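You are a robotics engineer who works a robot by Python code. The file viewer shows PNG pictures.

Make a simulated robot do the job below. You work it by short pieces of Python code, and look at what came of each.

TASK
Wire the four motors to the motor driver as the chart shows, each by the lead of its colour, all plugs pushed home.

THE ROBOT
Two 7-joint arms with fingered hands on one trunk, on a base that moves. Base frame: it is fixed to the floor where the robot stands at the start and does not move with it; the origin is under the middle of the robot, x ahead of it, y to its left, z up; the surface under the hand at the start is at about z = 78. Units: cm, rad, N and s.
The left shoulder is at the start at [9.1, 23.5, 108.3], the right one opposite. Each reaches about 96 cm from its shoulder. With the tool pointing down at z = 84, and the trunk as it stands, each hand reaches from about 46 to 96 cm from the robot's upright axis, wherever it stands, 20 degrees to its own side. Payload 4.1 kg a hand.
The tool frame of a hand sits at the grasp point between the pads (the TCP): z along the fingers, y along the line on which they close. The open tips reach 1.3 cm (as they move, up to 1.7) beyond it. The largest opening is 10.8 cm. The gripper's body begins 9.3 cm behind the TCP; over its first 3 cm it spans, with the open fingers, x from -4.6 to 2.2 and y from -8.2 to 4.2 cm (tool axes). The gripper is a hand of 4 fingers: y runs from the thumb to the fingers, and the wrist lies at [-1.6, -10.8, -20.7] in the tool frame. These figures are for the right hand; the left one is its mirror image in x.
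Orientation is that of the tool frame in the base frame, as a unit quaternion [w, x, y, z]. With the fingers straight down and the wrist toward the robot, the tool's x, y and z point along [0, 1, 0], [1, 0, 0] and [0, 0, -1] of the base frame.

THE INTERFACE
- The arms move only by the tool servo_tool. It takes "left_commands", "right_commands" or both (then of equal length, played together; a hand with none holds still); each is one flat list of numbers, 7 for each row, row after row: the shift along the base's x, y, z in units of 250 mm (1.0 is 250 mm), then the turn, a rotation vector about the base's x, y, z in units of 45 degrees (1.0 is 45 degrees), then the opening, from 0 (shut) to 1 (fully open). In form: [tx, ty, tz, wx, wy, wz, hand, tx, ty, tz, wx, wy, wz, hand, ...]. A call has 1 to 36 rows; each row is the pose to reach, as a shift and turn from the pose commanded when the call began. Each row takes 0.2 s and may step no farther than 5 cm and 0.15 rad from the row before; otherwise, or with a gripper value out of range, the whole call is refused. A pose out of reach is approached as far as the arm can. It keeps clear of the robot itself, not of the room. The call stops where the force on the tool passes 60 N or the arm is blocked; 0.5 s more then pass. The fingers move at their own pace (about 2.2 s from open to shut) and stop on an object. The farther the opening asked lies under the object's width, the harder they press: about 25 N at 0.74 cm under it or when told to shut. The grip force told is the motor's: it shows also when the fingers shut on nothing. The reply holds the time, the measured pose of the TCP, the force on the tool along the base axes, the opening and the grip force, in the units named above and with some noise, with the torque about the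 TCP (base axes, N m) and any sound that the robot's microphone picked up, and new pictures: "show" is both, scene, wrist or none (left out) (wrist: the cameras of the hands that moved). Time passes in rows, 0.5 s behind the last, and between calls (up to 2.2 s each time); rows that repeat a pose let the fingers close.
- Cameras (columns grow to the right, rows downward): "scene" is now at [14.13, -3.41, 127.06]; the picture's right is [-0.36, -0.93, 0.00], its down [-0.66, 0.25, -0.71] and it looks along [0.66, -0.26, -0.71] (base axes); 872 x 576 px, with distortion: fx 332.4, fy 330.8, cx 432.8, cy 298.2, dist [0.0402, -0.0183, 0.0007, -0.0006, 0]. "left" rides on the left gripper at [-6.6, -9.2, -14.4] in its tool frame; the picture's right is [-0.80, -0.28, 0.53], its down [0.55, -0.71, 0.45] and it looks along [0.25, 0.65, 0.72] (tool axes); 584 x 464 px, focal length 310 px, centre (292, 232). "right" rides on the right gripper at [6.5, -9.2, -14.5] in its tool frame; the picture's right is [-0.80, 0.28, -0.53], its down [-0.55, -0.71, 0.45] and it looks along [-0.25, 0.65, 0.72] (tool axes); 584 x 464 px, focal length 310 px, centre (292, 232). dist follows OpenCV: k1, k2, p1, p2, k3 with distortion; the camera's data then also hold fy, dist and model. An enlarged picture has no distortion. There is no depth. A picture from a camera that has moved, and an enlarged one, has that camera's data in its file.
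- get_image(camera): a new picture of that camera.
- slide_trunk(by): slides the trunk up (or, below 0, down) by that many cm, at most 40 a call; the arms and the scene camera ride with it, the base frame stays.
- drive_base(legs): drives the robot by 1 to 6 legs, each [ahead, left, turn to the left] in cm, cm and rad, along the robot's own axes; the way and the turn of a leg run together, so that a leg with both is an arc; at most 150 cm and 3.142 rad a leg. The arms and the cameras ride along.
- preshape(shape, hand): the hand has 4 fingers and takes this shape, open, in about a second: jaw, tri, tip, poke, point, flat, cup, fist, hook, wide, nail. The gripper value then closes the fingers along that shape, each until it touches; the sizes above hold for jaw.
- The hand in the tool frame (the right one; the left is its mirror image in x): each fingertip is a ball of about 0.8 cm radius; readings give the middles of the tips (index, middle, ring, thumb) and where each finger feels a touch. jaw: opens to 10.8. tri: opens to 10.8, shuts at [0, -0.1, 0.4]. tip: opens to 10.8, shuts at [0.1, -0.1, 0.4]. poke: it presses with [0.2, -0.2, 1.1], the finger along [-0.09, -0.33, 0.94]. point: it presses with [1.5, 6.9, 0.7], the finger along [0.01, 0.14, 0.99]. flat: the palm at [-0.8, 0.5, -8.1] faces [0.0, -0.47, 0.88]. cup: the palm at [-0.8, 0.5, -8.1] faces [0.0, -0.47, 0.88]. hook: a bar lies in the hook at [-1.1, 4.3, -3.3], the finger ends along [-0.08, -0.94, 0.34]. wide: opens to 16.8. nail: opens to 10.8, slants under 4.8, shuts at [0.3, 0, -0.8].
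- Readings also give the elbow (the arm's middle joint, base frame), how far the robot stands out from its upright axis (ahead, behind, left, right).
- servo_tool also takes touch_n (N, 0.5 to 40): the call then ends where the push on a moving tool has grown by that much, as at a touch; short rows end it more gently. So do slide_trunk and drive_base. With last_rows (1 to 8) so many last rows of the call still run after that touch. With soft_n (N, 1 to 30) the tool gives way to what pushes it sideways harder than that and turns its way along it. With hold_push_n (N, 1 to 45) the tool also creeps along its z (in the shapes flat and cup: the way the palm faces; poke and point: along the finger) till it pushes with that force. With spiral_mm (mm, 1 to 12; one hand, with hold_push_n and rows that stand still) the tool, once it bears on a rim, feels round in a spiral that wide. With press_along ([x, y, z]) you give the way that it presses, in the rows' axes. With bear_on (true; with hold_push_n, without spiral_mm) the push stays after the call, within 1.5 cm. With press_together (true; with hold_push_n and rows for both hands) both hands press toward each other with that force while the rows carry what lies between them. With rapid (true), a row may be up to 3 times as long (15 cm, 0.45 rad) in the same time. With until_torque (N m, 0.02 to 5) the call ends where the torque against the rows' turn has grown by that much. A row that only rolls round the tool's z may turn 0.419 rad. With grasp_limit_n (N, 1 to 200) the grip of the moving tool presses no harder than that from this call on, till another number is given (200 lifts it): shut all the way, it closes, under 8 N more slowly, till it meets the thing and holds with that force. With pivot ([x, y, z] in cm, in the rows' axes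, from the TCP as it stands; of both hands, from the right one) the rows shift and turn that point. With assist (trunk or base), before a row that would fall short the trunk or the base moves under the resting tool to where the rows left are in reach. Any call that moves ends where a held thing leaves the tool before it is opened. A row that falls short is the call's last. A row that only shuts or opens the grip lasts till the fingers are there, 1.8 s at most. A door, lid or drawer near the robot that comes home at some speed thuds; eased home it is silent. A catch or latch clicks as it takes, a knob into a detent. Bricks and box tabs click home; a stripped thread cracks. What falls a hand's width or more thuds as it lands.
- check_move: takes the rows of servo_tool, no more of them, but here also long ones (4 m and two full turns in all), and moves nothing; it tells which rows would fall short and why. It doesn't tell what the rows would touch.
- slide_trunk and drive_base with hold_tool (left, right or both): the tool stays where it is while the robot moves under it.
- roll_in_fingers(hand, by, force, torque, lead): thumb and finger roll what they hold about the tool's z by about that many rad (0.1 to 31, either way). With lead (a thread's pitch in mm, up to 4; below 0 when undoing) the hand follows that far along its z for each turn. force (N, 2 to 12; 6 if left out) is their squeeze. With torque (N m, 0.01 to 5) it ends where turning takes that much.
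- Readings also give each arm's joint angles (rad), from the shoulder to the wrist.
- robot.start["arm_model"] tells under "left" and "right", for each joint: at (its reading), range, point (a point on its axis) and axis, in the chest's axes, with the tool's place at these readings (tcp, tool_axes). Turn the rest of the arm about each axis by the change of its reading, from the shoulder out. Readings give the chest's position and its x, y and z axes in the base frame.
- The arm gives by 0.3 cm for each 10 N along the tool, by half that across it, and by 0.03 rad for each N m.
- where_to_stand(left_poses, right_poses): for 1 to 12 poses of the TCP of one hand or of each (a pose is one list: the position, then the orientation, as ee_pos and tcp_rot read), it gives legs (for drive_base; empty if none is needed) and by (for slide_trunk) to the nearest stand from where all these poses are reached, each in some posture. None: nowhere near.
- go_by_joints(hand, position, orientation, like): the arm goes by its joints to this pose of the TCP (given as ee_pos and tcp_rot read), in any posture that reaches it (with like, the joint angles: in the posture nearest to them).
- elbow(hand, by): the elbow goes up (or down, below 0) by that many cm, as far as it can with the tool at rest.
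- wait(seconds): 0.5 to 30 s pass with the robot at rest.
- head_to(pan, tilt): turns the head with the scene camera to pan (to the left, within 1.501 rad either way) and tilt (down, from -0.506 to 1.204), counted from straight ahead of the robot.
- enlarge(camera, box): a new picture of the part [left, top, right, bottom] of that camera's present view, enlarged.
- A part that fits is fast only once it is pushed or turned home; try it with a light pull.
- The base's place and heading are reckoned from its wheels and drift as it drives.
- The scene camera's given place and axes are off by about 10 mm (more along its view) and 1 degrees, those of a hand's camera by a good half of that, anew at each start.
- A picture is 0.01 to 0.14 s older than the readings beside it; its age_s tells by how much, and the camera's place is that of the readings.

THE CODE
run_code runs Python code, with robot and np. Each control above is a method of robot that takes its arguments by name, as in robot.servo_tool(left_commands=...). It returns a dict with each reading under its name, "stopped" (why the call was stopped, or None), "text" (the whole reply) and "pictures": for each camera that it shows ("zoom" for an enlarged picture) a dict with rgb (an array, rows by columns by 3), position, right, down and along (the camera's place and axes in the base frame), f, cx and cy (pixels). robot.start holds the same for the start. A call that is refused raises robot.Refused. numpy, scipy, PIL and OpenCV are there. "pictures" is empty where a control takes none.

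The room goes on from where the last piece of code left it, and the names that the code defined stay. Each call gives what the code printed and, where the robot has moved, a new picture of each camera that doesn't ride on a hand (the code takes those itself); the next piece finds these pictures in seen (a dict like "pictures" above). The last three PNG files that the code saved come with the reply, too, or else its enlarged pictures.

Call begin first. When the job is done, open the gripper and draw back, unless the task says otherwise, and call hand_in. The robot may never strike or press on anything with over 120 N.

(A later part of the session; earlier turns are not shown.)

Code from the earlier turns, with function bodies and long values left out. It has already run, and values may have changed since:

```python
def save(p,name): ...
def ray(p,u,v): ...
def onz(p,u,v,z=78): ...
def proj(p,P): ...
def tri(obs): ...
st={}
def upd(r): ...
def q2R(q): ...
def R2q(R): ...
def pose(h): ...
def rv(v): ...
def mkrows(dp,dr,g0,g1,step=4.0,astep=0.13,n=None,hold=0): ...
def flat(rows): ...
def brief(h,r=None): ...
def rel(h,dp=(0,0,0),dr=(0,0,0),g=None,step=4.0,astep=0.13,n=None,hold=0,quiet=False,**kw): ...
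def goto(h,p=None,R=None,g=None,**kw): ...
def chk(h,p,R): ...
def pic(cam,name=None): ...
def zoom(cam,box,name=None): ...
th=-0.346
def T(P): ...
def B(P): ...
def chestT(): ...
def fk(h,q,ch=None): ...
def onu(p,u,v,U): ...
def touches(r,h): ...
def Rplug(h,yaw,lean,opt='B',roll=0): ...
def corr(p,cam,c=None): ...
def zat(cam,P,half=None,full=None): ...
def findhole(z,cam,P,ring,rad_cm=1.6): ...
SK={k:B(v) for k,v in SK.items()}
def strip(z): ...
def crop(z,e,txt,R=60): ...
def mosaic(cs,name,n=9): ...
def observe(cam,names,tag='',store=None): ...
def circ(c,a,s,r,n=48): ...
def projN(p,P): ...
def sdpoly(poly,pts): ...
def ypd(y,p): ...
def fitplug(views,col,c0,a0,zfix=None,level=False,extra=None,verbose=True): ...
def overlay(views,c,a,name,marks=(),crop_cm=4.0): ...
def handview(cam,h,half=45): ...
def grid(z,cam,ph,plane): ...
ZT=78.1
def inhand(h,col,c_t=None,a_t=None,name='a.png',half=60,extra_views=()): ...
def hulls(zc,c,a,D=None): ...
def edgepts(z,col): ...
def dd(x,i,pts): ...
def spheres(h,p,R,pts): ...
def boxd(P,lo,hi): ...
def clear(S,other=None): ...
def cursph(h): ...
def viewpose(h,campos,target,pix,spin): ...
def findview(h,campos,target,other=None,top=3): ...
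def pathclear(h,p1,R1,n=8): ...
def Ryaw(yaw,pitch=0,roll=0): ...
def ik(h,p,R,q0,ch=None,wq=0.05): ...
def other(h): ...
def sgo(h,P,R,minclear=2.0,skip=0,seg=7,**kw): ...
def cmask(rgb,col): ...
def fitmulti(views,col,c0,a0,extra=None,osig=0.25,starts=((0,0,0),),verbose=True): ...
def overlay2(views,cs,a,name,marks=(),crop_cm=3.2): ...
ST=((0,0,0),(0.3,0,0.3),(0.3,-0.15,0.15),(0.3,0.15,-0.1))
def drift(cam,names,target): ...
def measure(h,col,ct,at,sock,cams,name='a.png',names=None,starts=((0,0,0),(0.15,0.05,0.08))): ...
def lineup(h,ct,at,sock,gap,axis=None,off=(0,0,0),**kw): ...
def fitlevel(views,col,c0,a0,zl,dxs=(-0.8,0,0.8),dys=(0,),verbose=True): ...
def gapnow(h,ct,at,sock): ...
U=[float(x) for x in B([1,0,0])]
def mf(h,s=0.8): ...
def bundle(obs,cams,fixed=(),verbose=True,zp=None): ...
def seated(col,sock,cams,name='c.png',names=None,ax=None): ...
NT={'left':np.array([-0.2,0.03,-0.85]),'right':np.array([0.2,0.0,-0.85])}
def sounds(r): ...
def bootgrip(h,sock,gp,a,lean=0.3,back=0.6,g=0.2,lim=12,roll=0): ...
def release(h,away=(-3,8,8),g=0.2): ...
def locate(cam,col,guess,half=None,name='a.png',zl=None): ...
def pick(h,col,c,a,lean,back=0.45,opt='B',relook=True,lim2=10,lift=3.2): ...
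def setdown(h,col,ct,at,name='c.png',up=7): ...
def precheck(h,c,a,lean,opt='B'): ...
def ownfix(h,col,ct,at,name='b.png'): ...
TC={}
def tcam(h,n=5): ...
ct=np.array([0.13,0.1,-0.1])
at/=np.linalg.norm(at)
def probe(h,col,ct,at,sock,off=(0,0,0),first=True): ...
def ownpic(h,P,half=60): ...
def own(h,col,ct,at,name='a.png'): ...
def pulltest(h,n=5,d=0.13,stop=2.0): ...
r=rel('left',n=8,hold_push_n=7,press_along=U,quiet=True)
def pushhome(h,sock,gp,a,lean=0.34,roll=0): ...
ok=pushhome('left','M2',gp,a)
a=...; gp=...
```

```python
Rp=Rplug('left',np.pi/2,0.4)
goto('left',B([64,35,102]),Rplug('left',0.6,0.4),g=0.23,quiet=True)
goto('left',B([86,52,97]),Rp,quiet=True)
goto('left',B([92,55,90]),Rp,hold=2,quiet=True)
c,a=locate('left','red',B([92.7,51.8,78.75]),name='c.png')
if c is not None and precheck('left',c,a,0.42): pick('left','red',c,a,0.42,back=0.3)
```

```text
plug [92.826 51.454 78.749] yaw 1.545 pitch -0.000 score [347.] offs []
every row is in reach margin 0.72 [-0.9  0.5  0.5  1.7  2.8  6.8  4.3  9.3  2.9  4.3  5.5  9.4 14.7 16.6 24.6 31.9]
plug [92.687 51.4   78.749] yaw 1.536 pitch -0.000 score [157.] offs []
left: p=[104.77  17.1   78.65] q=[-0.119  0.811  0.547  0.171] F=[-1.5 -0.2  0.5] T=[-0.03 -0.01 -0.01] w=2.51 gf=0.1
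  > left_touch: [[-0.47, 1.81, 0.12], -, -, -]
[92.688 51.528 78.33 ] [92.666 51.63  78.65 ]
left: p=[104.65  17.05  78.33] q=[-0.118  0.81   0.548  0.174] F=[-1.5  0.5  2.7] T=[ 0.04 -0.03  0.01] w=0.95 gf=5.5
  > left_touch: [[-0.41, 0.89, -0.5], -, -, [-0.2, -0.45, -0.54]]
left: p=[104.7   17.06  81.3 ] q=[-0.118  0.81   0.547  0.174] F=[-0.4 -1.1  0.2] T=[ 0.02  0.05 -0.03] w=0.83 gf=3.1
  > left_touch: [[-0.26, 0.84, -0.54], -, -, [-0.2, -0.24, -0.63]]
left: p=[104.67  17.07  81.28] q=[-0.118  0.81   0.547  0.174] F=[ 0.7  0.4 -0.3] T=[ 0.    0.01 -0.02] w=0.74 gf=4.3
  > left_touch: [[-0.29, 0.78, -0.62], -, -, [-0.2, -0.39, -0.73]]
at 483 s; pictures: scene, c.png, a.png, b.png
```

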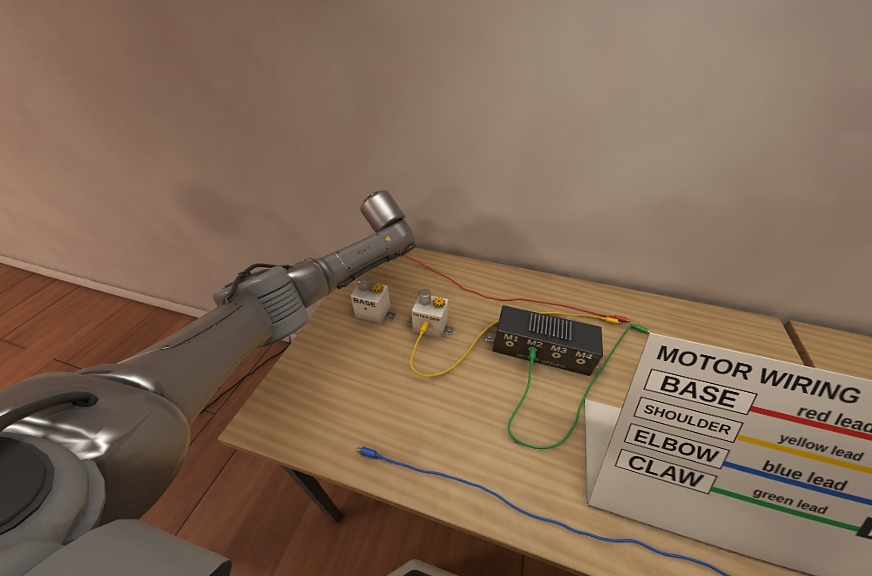

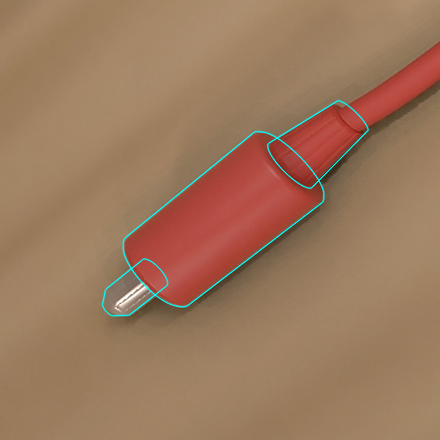

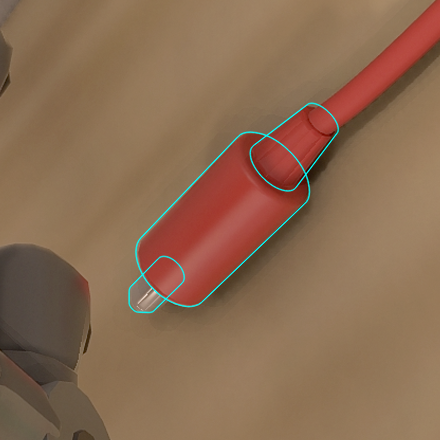

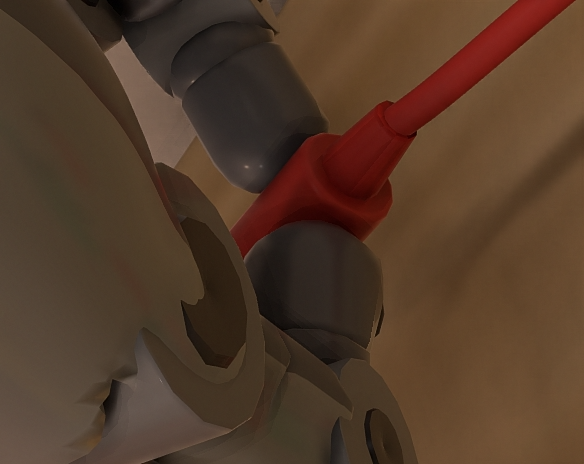

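```python
print(chk('left',B([90,69,86]),Rplug('left',1.5,0.42)).split('\n')[0])
r=goto('left',B([90,69,86]),Rplug('left',1.5,0.42),step=1.5,touch_n=4); touches(r,'left')
zoom('scene',[340,200,680,424],'a.png')
r=goto('left',B([82,50,97]),Rplug('left',1.3,0.35),step=2,astep=0.08,quiet=True)
r=goto('left',B([70,43,99]),Rplug('left',0.7,0.3),step=2,astep=0.08,quiet=True)
r=goto('left',B([62,44,94]),Rplug('left',0.1,0.2),step=2,astep=0.08); touches(r,'left')
zoom('scene',[300,200,680,450],'b.png');
```

```text
every row is in reach
left: p=[108.16  34.55  86.05] q=[-0.114  0.82   0.533  0.173] F=[0.4 0.5 0.7] T=[ 0.01  0.   -0.02] w=0.79 gf=4.4
  > left_touch: [[-0.27, 0.8, -0.59], -, -, [-0.13, -0.32, -0.58]]
left: p=[73.31 20.41 93.95] q=[ 0.012  0.987 -0.126  0.096] F=[-0.3 -0.8 -0.3] T=[ 0.02 -0.03 -0.02] w=0.65 gf=4.8
  > left_touch: [[0.13, 0.88, -0.31], -, -, [0.18, -0.37, -0.22]]
at 500 s; pictures: scene, a.png, b.png
```

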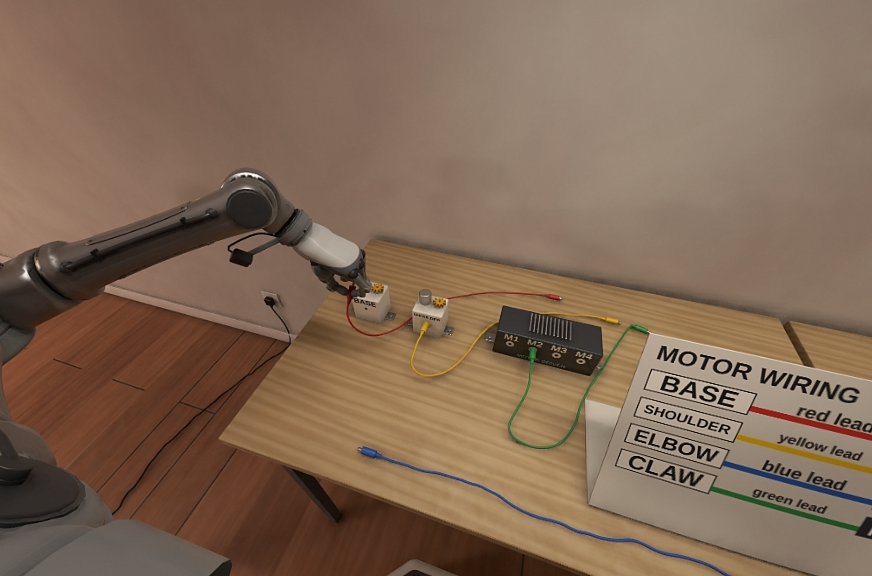

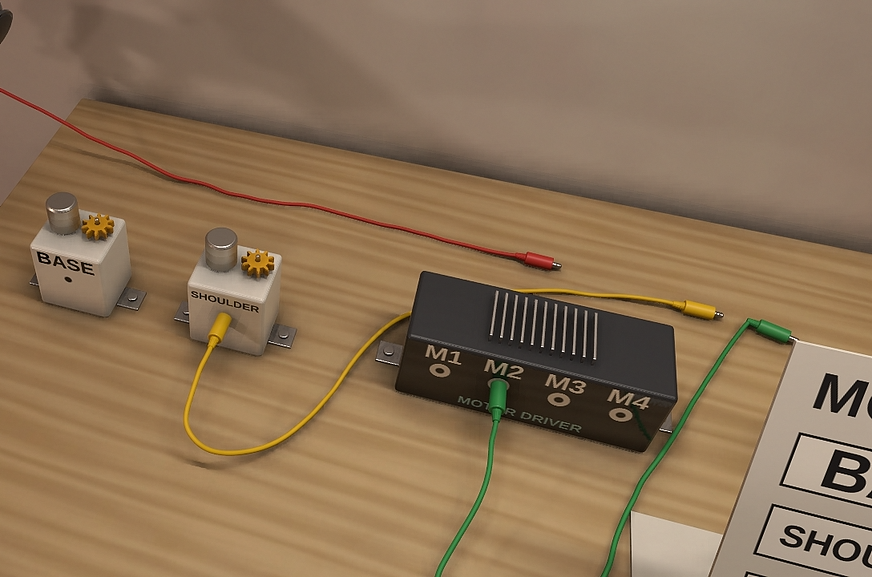

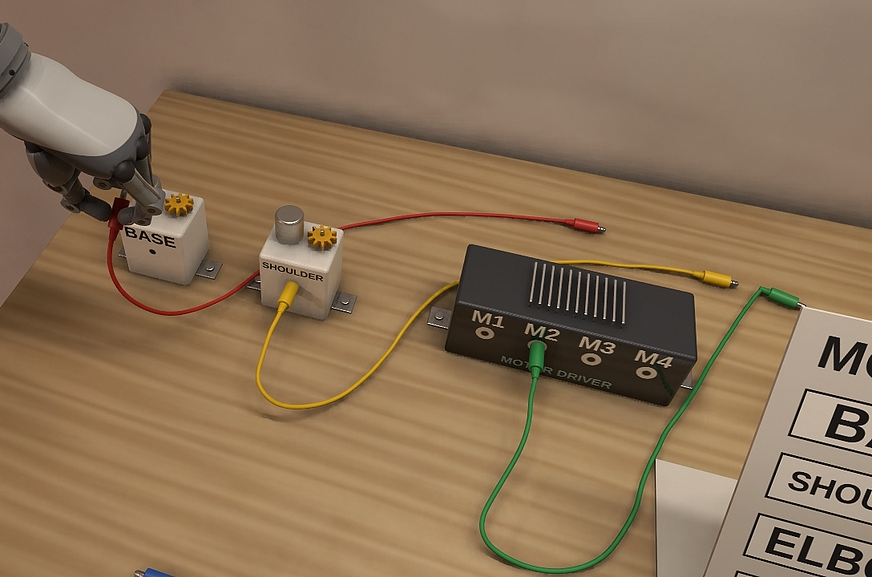

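```python
r=goto('left',B([60.5,45.5,82]),Rplug('left',0.15,0.1),step=1.5,astep=0.08,touch_n=4); touches(r,'left')
c,a=setdown('left','red',np.array([0.5,0.2,0]),at)
```

```text
left: p=[72.28 22.28 82.03] q=[ 0.003  0.994 -0.094  0.053] F=[ 0.1  0.3 -0.1] T=[ 0.   -0.01  0.06] w=0.52 gf=4.4
  > left_touch: [[0.19, 0.95, -0.23], -, -, [0.17, -0.29, -0.13]]
[60.482 45.594 78.56 ] True
plug [56.887 50.18  78.75 ] yaw 1.159 pitch 0.000 score [164.] offs []
at 515 s; pictures: scene, c.png
```

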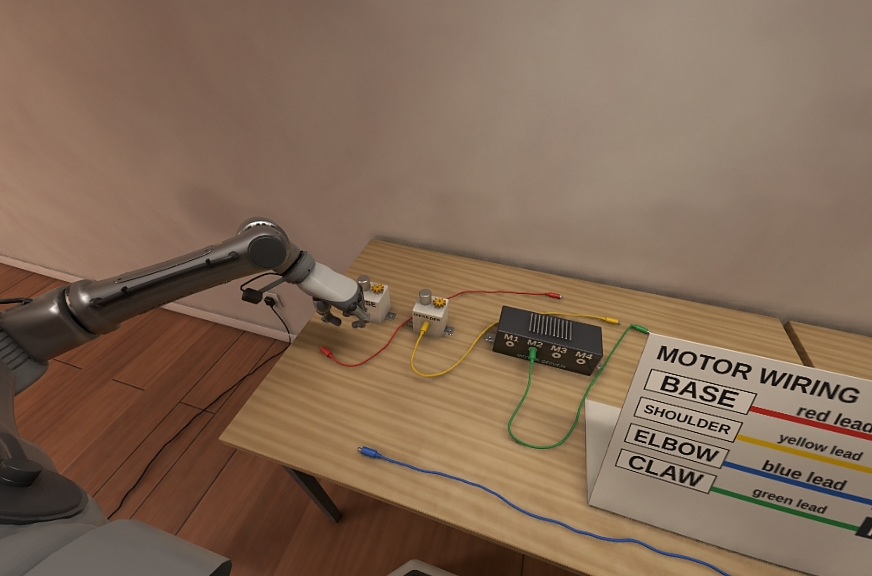

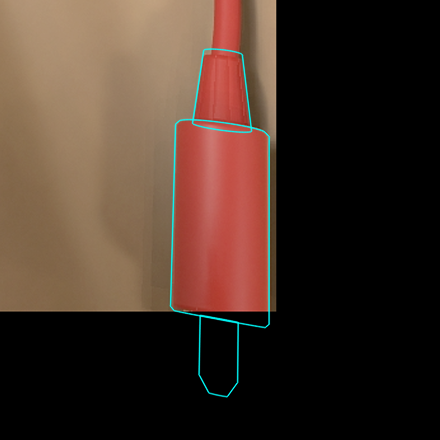

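```python
goto('left',c+B([1,2,10]),Rplug('left',1.16,0.38),quiet=True,hold=2)
c,a=locate('left','red',c,name='c.png')
if precheck('left',c,a,0.38) and pick('left','red',c,a,0.38,back=0.35):
    goto('left',B([61.5,45.5,82.5]),Rplug('left',0,0.1),step=1,astep=0.08,quiet=True,hold=2); print(st['left_touch'])
    ct,at=measure('left','red',np.array([0.2,0.1,-0.25]),np.array([np.cos(.36),0,np.sin(.36)]),'BASE',['scene'],names=['BASE','M1','M3','M4'],starts=ST[:1]+((0.2,0,0.15),(0.2,0,-0.2)))
```

```text
plug [56.798 50.235 78.749] yaw 1.172 pitch -0.000 score [349.] offs []
every row is in reach margin 0.3 [-0.9  0.5  0.5  2.1  5.4  9.1 14.  20.4  9.2 14.3 13.9 15.3 18.1 18.7 26.3 33.6]
plug [56.694 50.172 78.749] yaw 1.166 pitch -0.000 score [173.] offs []
left: p=[70.42 27.98 78.72] q=[-0.077  0.9    0.394  0.171] F=[-0.3 -0.6 -1.1] T=[ 0.   -0.02 -0.02] w=2.36 gf=0.0
  > left_touch: [[-0.5, 1.8, 0.07], -, -, -]
[56.8   50.293 78.25 ] [56.726 50.322 78.65 ]
left: p=[70.48 28.04 78.26] q=[-0.074  0.901  0.389  0.174] F=[1.1 0.1 3. ] T=[ 0.   -0.02  0.04] w=0.87 gf=5.2
  > left_touch: [[-0.44, 0.77, -0.51], -, -, [-0.17, -0.51, -0.61]]
left: p=[70.49 28.23 81.44] q=[-0.074  0.901  0.389  0.174] F=[-0.3  0.  -0.2] T=[0.   0.   0.01] w=0.81 gf=3.1
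  > left_touch: [[-0.33, 0.85, -0.78], -, -, [-0.18, -0.43, -0.56]]
left: p=[70.39 28.21 81.27] q=[-0.075  0.902  0.389  0.174] F=[ 0.1 -0.2 -0.8] T=[ 0.01  0.01 -0.04] w=0.71 gf=4.7
  > left_touch: [[-0.3, 0.76, -0.64], -, -, [-0.32, -0.5, -0.55]]
[[-0.23, 0.72, -0.57], None, None, [-0.2, -0.54, -0.46]]
scene  ['M1', 'M3', 'M4']
plug [61.645 45.348 82.743] yaw -0.012 pitch -0.242 score [133.  75.] offs [-0.06 -0.03]
drift [[0.0, 0.0, 0.0], [-0.01, 0.0, -0.01]] resid [[-0.0, 0.0, -0.0], [0.0, -0.0, 0.0]]
in tool [ 0.065  0.108 -0.24 ] [0.943 0.011 0.331]  tip-socket [-4.79  -0.122 -0.157] axis [ 0.971 -0.011 -0.24 ]
at 532 s; pictures: scene, c.png, b.png, a.png
```

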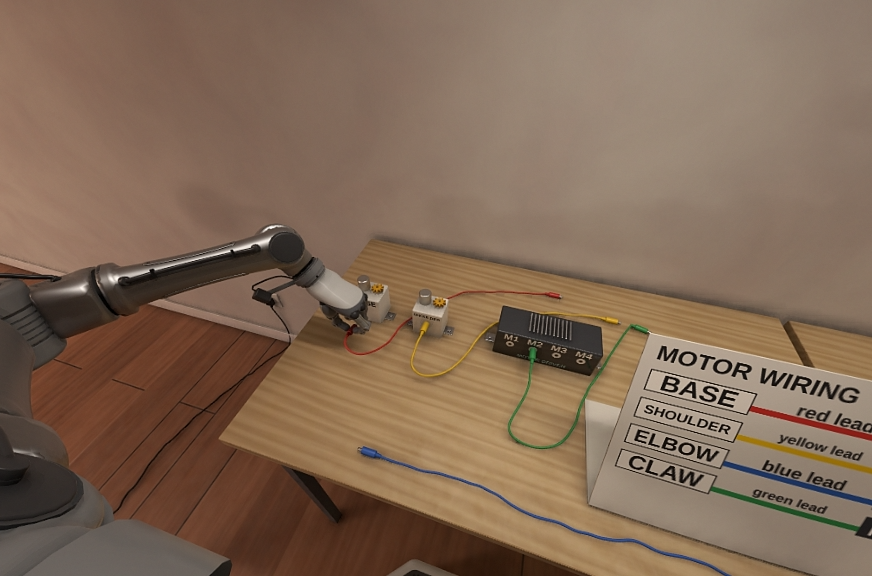

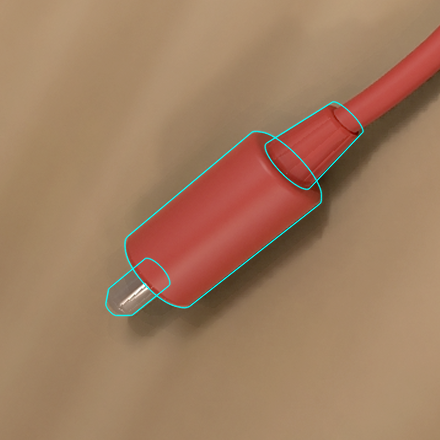

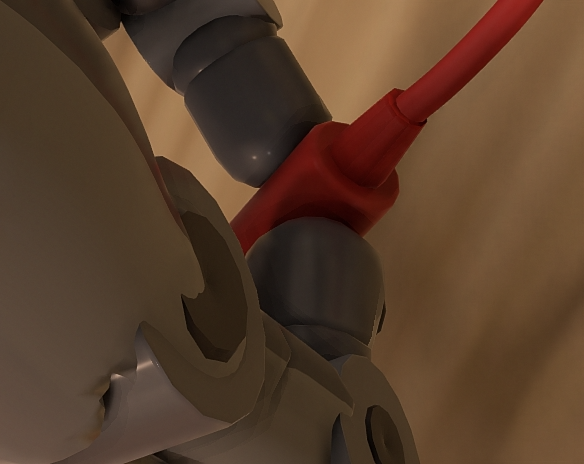

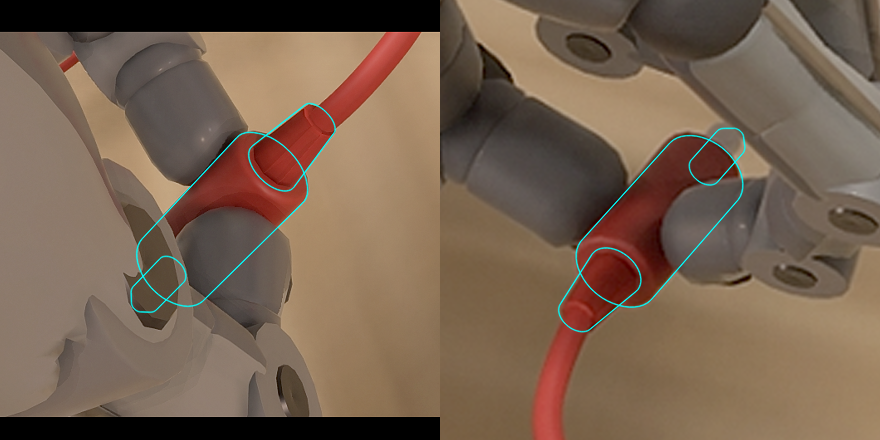

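```python
ct=ct+[0.03,0,0.08]
d=probe('left','red',ct,at,'BASE'); print('depth',d)
if d>0.2:
    r=rel('left',n=8,hold_push_n=8,press_along=U,quiet=True); sounds(r); gapnow('left',ct,at,'BASE')
    held=pulltest('left',7); print(held)
```

```text
> left_touch: [[-0.31, 0.71, -0.63], -, -, [-0.17, -0.48, -0.56]]
  > left_touch: [[-0.21, 0.65, -0.5], -, -, [-0.13, -0.47, -0.53]]
tip-socket [-0.388 -0.027 -0.059] F [ 0.316  0.008 -0.8  ]
own view: c [-0.024  0.157  0.045] a [0.953 0.039 0.3  ]
stopped [[0.11, 0.73, -0.25], None, None, [0.18, -0.48, -0.12]]
  text: ["stopped in row 12 (left hand): the force on the tool changed by as much as was asked; the commanded pose now lies on the row's line, as far along as the tool got"]
tip-socket [ 0.609 -0.167  0.141] F [ 0.21   1.776 -1.3  ]
  text: ['stopped in row 5 (left hand): the held thing left the tool; the commanded pose is now the measured one']
tip-socket [0.791 0.037 0.041] F [-0.196  0.248 -0.3  ]
mean F [-1.024  0.364  0.08 ] grip 8.1 [[0.11, 0.73, -0.25], None, None, [0.18, -0.48, -0.12]]
own view: c [ 0.002  0.106 -1.15 ] a [ 0.881  0.023 -0.472]
slip along -0.37
depth 0.41888542584167876
  text: []
tip-socket [ 1.584  0.117 -0.048] F [-6.327  1.333  1.2  ]
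[67.891 45.682 82.19 ] [-4.901 -1.001  0.19 ] 10.0
[67.674 45.635 82.32 ] [-1.728 -0.868 -0.18 ] 10.0
[67.62  45.637 82.28 ] [-0.854 -0.021  0.13 ] 9.5
[67.549 45.569 82.28 ] [ 0.233 -0.086  0.28 ] 10.3
[67.393 45.619 82.28 ] [-0.08  0.28  0.02] 10.0
[67.345 45.634 82.23 ] [-0.08  -0.103  0.08 ] 10.0
[67.196 45.633 82.18 ] [ 0.059  0.191 -0.12 ] 10.0
False
at 556 s; pictures: scene, a.png, b.png
```

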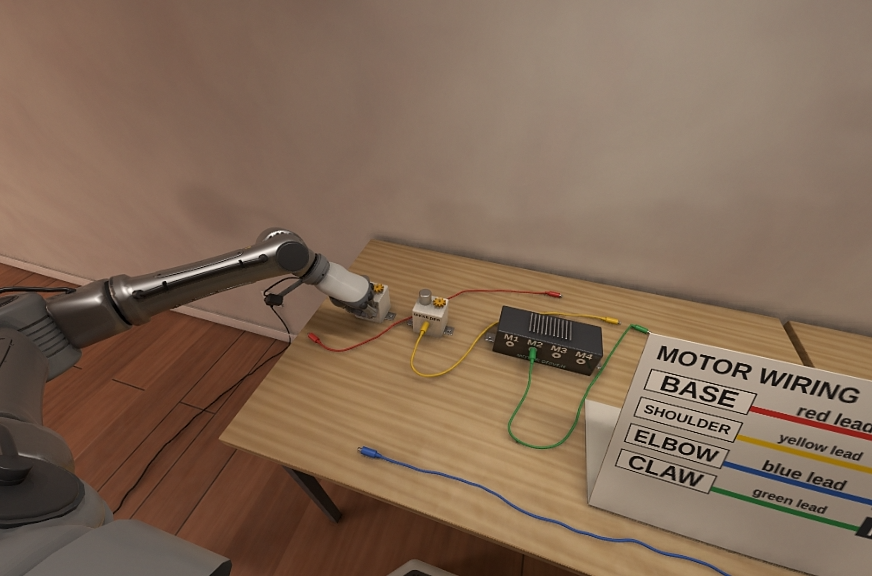

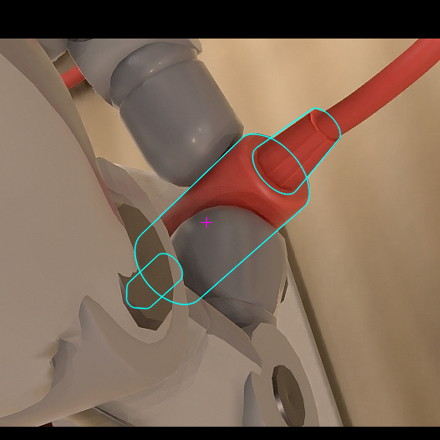

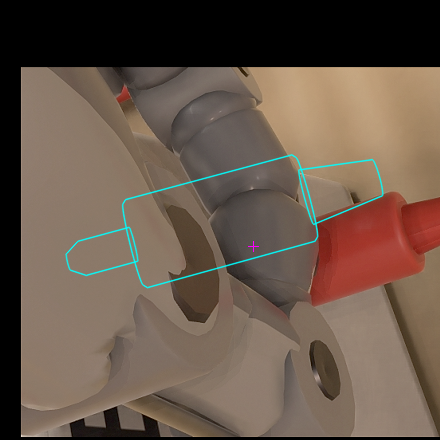

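```python
def upd(r):
    if 'left_ee_pos' in r:
        for k in ('left_touch','right_touch','left_mean force','right_mean force'): st.pop(k,None)
    for k,v in r.items():
        if k not in('pictures','text'): st[k]=v
    return r
r=rel('left',B([-4,0,5]),step=1,g=0.22,touch_n=4,grasp_limit_n=5)
p=pic('scene'); g=onz(corr(p,'scene'),314,339,78.75); print(T(g))
goto('left',g+B([1,2,11]),Rplug('left',1.2,0.33),quiet=True,hold=2)
c,a=locate('left','red',g,name='c.png',half=90)
precheck('left',c,a,0.33)
```

```text
left: p=[74.93 21.41 87.21] q=[ 0.032  0.973 -0.162  0.164] F=[ 0.3 -0.3 -0.3] T=[0.   0.   0.03] w=2.38 gf=0.1
[59.174 54.531 78.75 ]
plug [59.521 54.793 78.75 ] yaw 1.190 pitch -0.000 score [262.] offs []
every row is in reach margin 0.42 [-0.9  0.6  0.6  2.2  5.5  9.3 14.3 20.8  9.8 15.1 15.6 17.1 20.4 21.1 27.9 34.5]
at 562 s; pictures: scene, c.png
```

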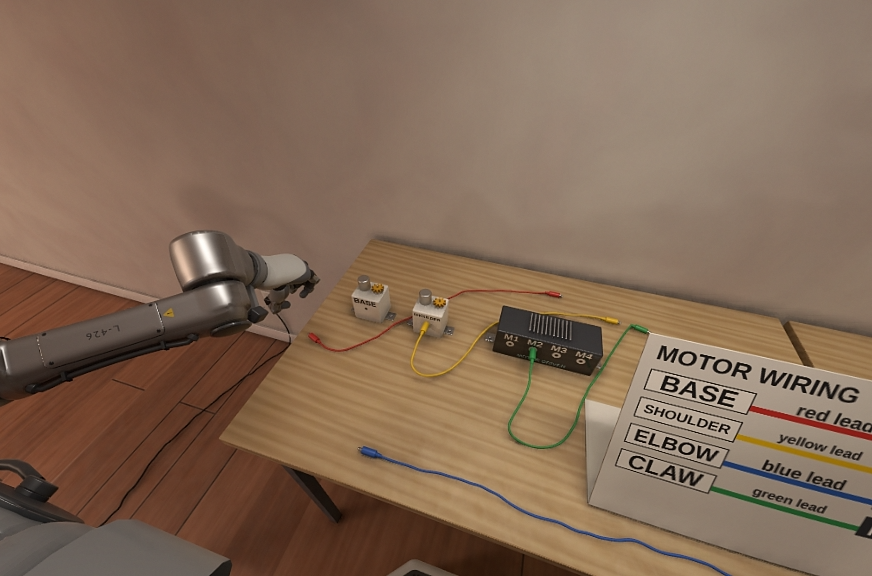

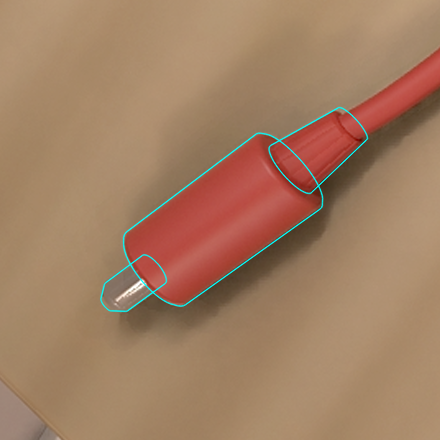

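```python
def pick(h,col,c,a,lean,back=0.45,opt='B',relook=True,lim2=6,lift=3.2,roll=0.03):
    rl=-roll if (h=='left')==(opt=='B') else roll
    def target(c,a):
        Rp=Rplug(h,np.arctan2(a[1],a[0])-th,lean,opt,roll=rl); P=c-back*a-Rp@NT[h]; P[2]=ZT+0.55; return P,Rp
    P,Rp=target(c,a)
    goto(h,P+[0,0,8],Rp,g=0.22,quiet=True,step=2.5)
    r=goto(h,P+[0,0,3.5],Rp,touch_n=4,step=1,quiet=True,hold=0)
    if r['stopped']: print('STOP',r['stopped']); return False
    if relook:
        upd(robot.wait(seconds=0.5))
        z=ownpic(h,c,half=70); cs,a2=fitlevel([(h,z)],col,c,a,c[2],dxs=(0,)); overlay2([(h,z)],cs,a2,'a.png')
        if np.linalg.norm(cs[0]-c)<0.6: c,a=cs[0],a2; P,Rp=target(c,a)
    r=goto(h,P,Rp,touch_n=4,step=0.5,quiet=True); touches(r,h)
    if r['stopped']: return False
    r=goto(h,P,Rp,quiet=True,hold=1)
    r=rel(h,n=6,hold_push_n=4,press_along=[0,0,-1],quiet=True); touches(r,h); print(T(pose(h)[0]),T(P))
    r=rel(h,g=0.0,n=8,hold_push_n=4,press_along=[0,0,-1],grasp_limit_n=5); touches(r,h)
    r=rel(h,[0,0,lift],step=0.8,quiet=True); touches(r,h)
    r=rel(h,g=0.0,n=2,grasp_limit_n=lim2); touches(r,h)
    p_,R_=pose(h); save(zat(h,p_+R_@[0,0,-.5],half=60),'b.png')
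    return st.get(h+'_touch') is not None and st[h+'_gripper_width']>0.4
if pick('left','red',c,a,0.28,back=0.45):
    goto('left',B([62,45.5,82.3]),Rplug('left',0,0.12),step=1.5,astep=0.1,quiet=True,hold=2); print(st['left_touch'])
    ct,at=measure('left','red',np.array([0.25,0.1,-0.3]),np.array([np.cos(.26),0,np.sin(.26)]),'BASE',['scene'],names=['BASE','M1','M3','M4'],starts=ST[:1]+((0.2,0,0.15),(0.2,0,-0.2)))
```

```text
plug [59.223 54.594 78.749] yaw 1.176 pitch -0.000 score [147.] offs []
  > left_touch: [[-0.55, 1.73, 0.06], -, -, [-0.51, -1.57, 0.04]]
[59.211 54.543 78.3  ] [59.207 54.575 78.65 ]
left: p=[74.24 31.22 78.3 ] q=[-0.041  0.905  0.403  0.131] F=[0.9 0.1 3.1] T=[-0.04 -0.02  0.  ] w=0.97 gf=4.5
  > left_touch: [[-0.35, 0.69, -0.48], -, -, [-0.32, -0.58, -0.61]]
  > left_touch: [[-0.32, 0.72, -0.68], -, -, [-0.2, -0.55, -0.72]]
left: p=[74.18 31.17 81.15] q=[-0.043  0.905  0.402  0.131] F=[0.6 0.6 0.1] T=[-0.01 -0.01 -0.03] w=1.02 gf=3.1
  > left_touch: [[-0.28, 0.72, -0.7], -, -, [-0.17, -0.57, -0.7]]
[[-0.34, 0.57, -0.59], None, None, [-0.19, -0.55, -0.59]]
scene  ['M1', 'M3', 'M4']
plug [62.505 45.415 82.525] yaw 0.007 pitch -0.140 score [105.  65.] offs [-0.15 -0.03]
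drift [[0.0, 0.0, 0.0], [-0.01, 0.0, -0.01]] resid [[-0.01, 0.0, -0.01], [0.01, -0.0, 0.0]]
in tool [ 0.481 -0.03  -0.268] [ 0.966 -0.008  0.257]  tip-socket [-3.943  0.042 -0.08 ] axis [ 0.99   0.007 -0.139]
at 577 s; pictures: scene, b.png, a.png
```

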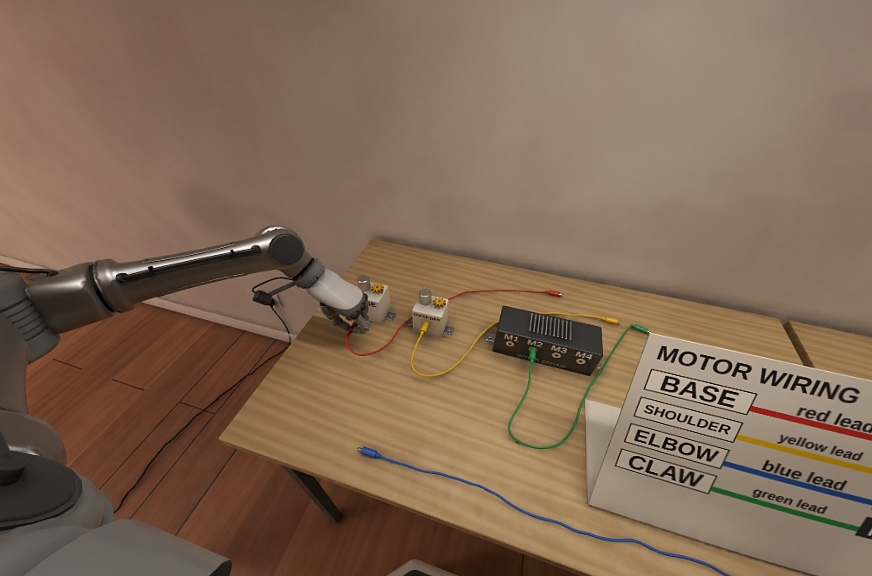

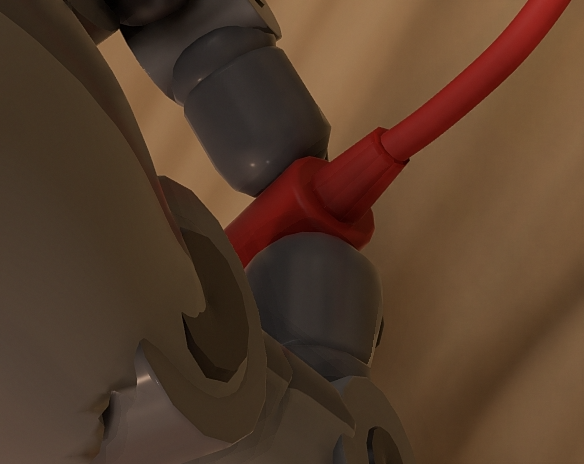

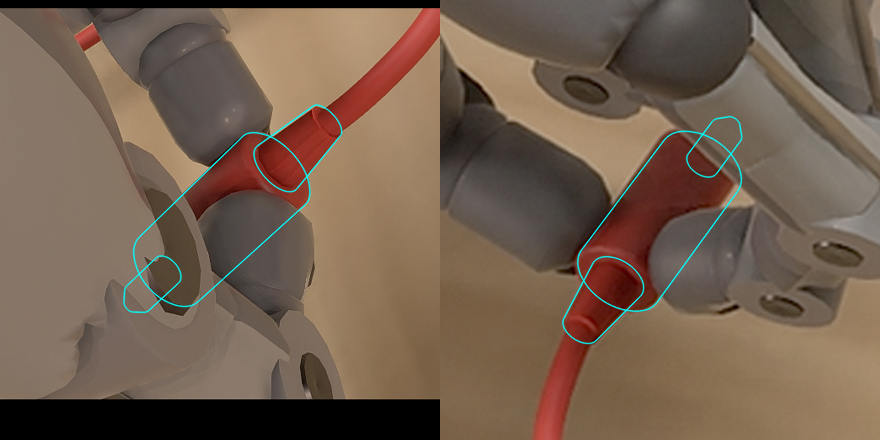

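```python
def stage1(h,col,ct,at,sock,off=(0,0,0),first=True):
    if first: lineup(h,ct,at,sock,1.8,off=off,astep=0.06,quiet=True)
    lineup(h,ct,at,sock,0.45,off=off,quiet=True); gapnow(h,ct,at,sock)
    c1,a1=own(h,col,ct,at,'a.png')
    r=rel(h,B([1.3,0,0]),step=0.1,touch_n=3.5,quiet=True); print('stopped' if r['stopped'] else 'no touch',st.get(h+'_touch'),r['stopped']); g=gapnow(h,ct,at,sock)
    if r['stopped'] and 'left the tool' in r['stopped']: return None
    r=rel(h,n=5,hold_push_n=5,press_along=U,quiet=True); sounds(r); g=gapnow(h,ct,at,sock); print('grip',st[h+'_grip_force'],st.get(h+'_touch'))
    if r['stopped']: return None
    c2,a2=own(h,col,ct,at,'b.png'); print('slip along',round((c2-c1)@at,2))
    return g[0]+(c2-c1)@at
d=stage1('left','red',ct,at,'BASE'); print('depth',d)
```

```text
> left_touch: [[-0.31, 0.55, -0.58], -, -, [-0.22, -0.59, -0.62]]
  > left_touch: [[-0.26, 0.64, -0.62], -, -, [-0.21, -0.63, -0.61]]
tip-socket [-0.343 -0.07   0.028] F [0.086 0.35  0.5  ]
own view: c [ 0.443  0.006 -0.013] a [0.966 0.01  0.259]
stopped [[-0.25, 0.59, -0.55], None, None, [0.03, -0.61, -0.49]] stopped in row 11 (left hand): the force on the tool changed by as much as was asked; the commanded pose now lies on the row's line, as far along as the tool got
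tip-socket [ 0.32  -0.023  0.118] F [-0.493  0.779  0.6  ]
  text: []
tip-socket [0.387 0.087 0.138] F [-3.903  0.506 -0.4  ]
grip 5.4 [[-0.26, 0.51, -0.66], None, None, [-0.06, -0.61, -0.53]]
own view: c [ 0.303  0.011 -0.055] a [0.971 0.006 0.238]
slip along -0.15
depth 0.24046586598795627
at 586 s; pictures: scene, a.png, b.png
```

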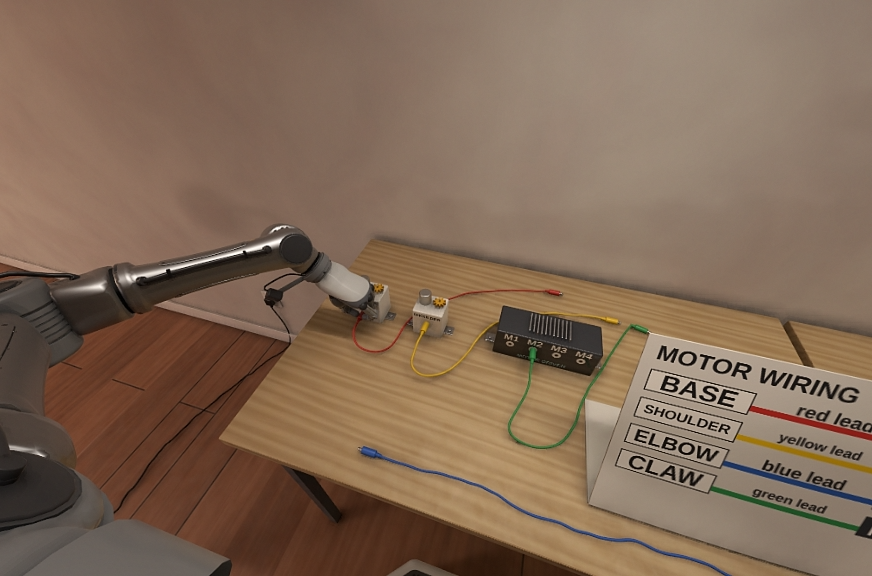

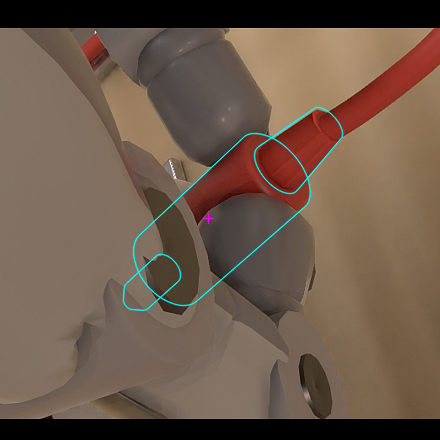

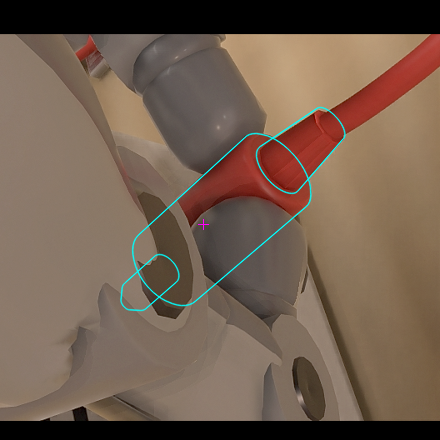

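```python
r=rel('left',n=8,hold_push_n=7,press_along=U,quiet=True); sounds(r); gapnow('left',ct,at,'BASE'); print(st.get('left_touch'),st['left_grip_force'])
own('left','red',ct,at,'b.png')
if not r['stopped']:
    held=pulltest('left',7,stop=1.5); print(held)
```

```text
text: []
tip-socket [0.549 0.081 0.082] F [-6.105  1.307  1.2  ]
[[-0.3, 0.58, -0.68], None, [2.91, 1.89, -3.02], [0.01, -0.62, -0.41]] 6.2
own view: c [ 0.241  0.016 -0.048] a [0.973 0.009 0.233]
[66.484 45.546 82.11 ] [-3.92   0.288  0.35 ] 6.1
[66.495 45.338 82.15 ] [-1.325  1.021  0.31 ] 4.0
[66.505 45.458 82.04 ] [1.754 0.441 1.32 ] 5.3
True
at 592 s; pictures: scene, b.png
```

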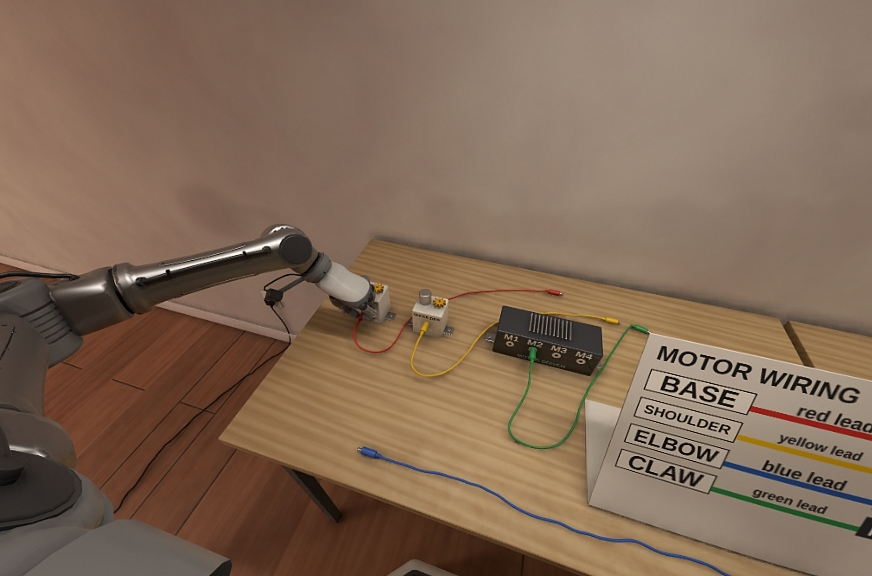

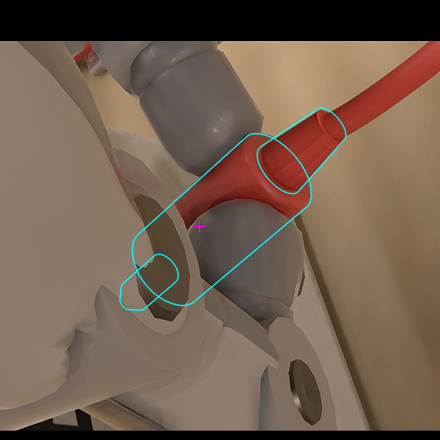

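```python
r=rel('left',n=6,hold_push_n=6,press_along=U,quiet=True); sounds(r)
r=rel('left',B([-0.3,0,0]),n=1,hold=1,quiet=True)
r=rel('left',g=0.2,n=5,quiet=True); touches(r,'left')
r=rel('left',B([-1.7,0,-0.5]),step=0.4,touch_n=3,quiet=True,hold=2); touches(r,'left')
S=SK['BASE']; zl=ownpic('left',S-B([2.5,0,0]),half=70); zs=zat('scene',S-B([2.5,0,0]))
def ex(c,a):
    ax=B([1,0,0]); t=((S-c)@ax)/(a@ax); return 1.0*(c+t*a-S)
VV=[('left',zl),('scene',zs)]
cs,a=fitmulti(VV,'red',S-B([1.75,0,0.1]),B([1,0,0]),starts=((0,0,0),(0,0.1,0.1),(0,-0.1,0.1)),extra=ex,osig=0.2)
print(T(cs[0]-S),T(a)); overlay2(VV,cs,a,'a.png',marks=[S])
```

```text
text: []
  > left_touch: [-, -, [3.0, 2.5, -3.09], -]
plug [66.733 45.512 82.238] yaw -0.012 pitch 0.080 score [108.  40.] offs [ 0.07 -0.07]
[-1.871  0.027 -0.17 ] [ 0.997 -0.012  0.08 ]
at 598 s; pictures: scene, a.png
```

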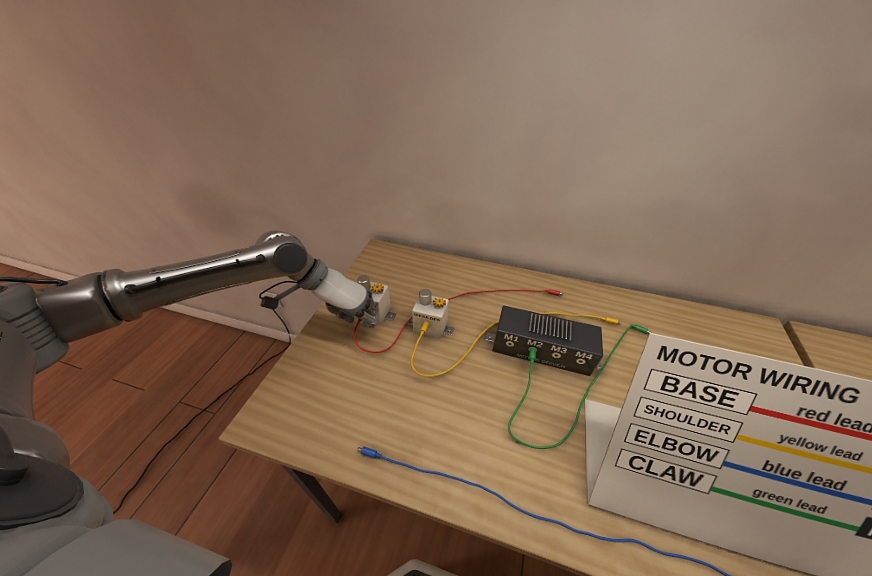

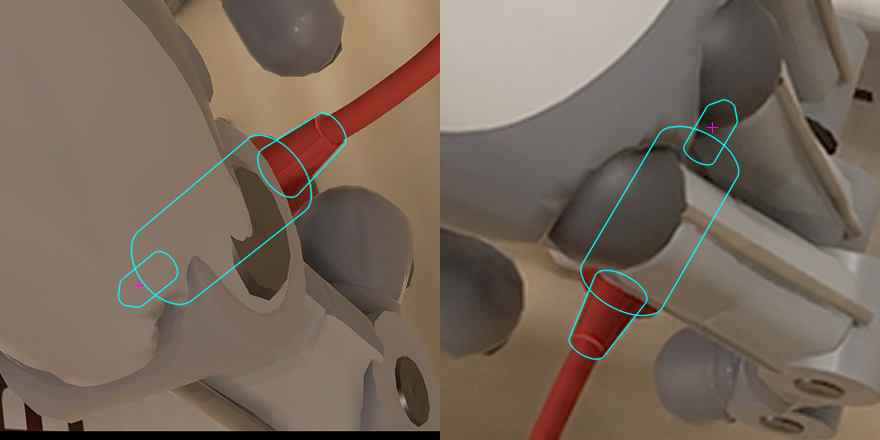

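```python
def bootgrip(h,sock,gp,a,lean=0.3,back=0.6,g=0.2,lim=12,roll=0):
    Rn=Rplug(h,0,lean,roll=roll); Pb=SK[sock]-a*(gp+2.6+back)+[0,0,-0.05]; P=Pb-Rn@NT[h]
    if np.linalg.norm(P-pose(h)[0])>2.5: goto(h,P+B([-1,0,4]),Rn,g=g,quiet=True,step=2.5)
    r=goto(h,P,Rn,step=0.6,touch_n=3,quiet=True); touches(r,h)
    if r['stopped']: return False
    goto(h,P,Rn,quiet=True,hold=1)
    r=rel(h,g=0,n=10,grasp_limit_n=lim); touches(r,h); print(st[h+'_fingertips'])
    return True
ok=pushhome('left','BASE',0.55,a); print(ok)
if ok:
    release('left',away=(-3,10,8)); gp,a=seated('red','BASE',['scene'],names=['M1','M3','M4'])
```

```text
left: p=[76.92 20.6  81.21] q=[ 0.028  0.971 -0.169  0.167] F=[-0.8  1.3 -0.4] T=[ 0.07  0.   -0.01] w=0.01 gf=5.1
  > left_touch: [[-0.1, 0.29, -1.01], -, -, [0.15, -0.34, -0.9]]
[[-0.28, 0.67, -0.74], [0.95, -0.25, -6.16], [2.71, -0.56, -6.84], [-0.18, -1.01, -0.9]]
pinch rel socket [-3.524  0.003 -0.289]
  text: []
8 moved [ 0.281  0.016 -0.08 ] F [-6.199  1.156 -1.14 ] 0.01 11.8 None
  text: []
14 moved [ 0.946  0.001 -0.21 ] F [-9.986  1.014 -2.8  ] 0.01 11.4 [None, None, [3.72, 1.8, -3.52], None]
  text: []
18 moved [ 1.    -0.001 -0.22 ] F [-17.161   1.456  -3.42 ] 0.01 12.1 [None, None, [3.79, 1.84, -3.55], None]
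False
at 612 s; pictures: scene
```

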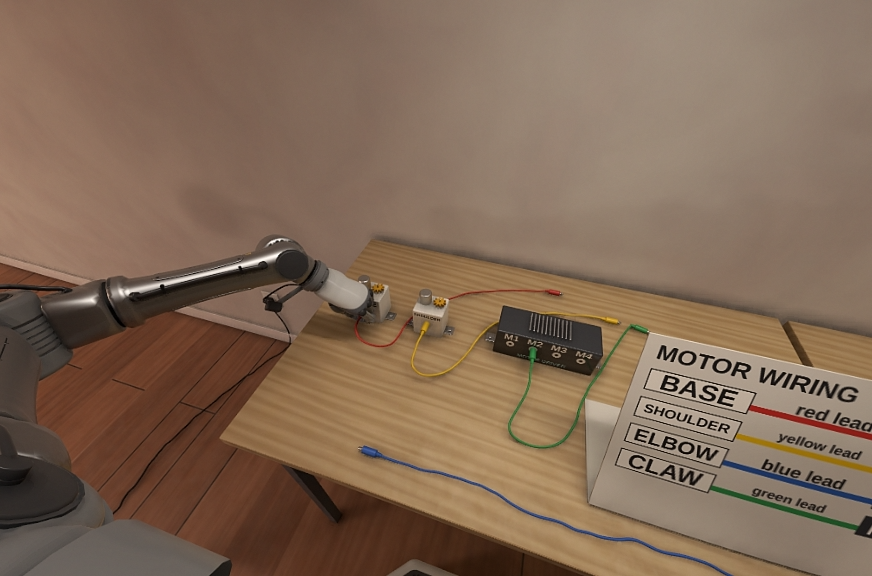

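```python
save(ownpic('left',S-B([2.5,0,0]),half=70),'a.png')
r=rel('left',B([-0.7,0,0]),n=2,hold=1); touches(r,'left')
r=rel('left',g=0.2,n=6,quiet=True); touches(r,'left')
save(ownpic('left',S-B([2.5,0,0]),half=70),'b.png')
r=rel('left',B([-1.5,0,5]),step=0.6,touch_n=3); touches(r,'left')
r=rel('left',B([-3,10,8]),step=2,quiet=True)
gp,a=seated('red','BASE',['scene'],names=['M1','M3','M4'])
```

```text
left: p=[77.72 20.47 81.24] q=[ 0.031  0.97  -0.171  0.17 ] F=[-3.6  1.3 -3.7] T=[-0.05 -0.17 -0.05] w=0.01 gf=11.7
  > left_touch: [-, -, [3.8, 1.76, -3.5], -]
  > left_touch: [-, -, [3.98, 2.68, -3.37], -]
left: p=[76.32 20.84 86.45] q=[ 0.03   0.97  -0.172  0.167] F=[-0.7  0.7  0.5] T=[ 0.01 -0.04 -0.01] w=2.2 gf=0.1
scene  ['M1', 'M3', 'M4']
plug [67.561 45.89  81.724] yaw -0.363 pitch 0.551 score [142.] offs []
BASE gap [0.02] axis [ 0.797 -0.302  0.523]
at 621 s; pictures: scene, a.png, b.png, c.png
```

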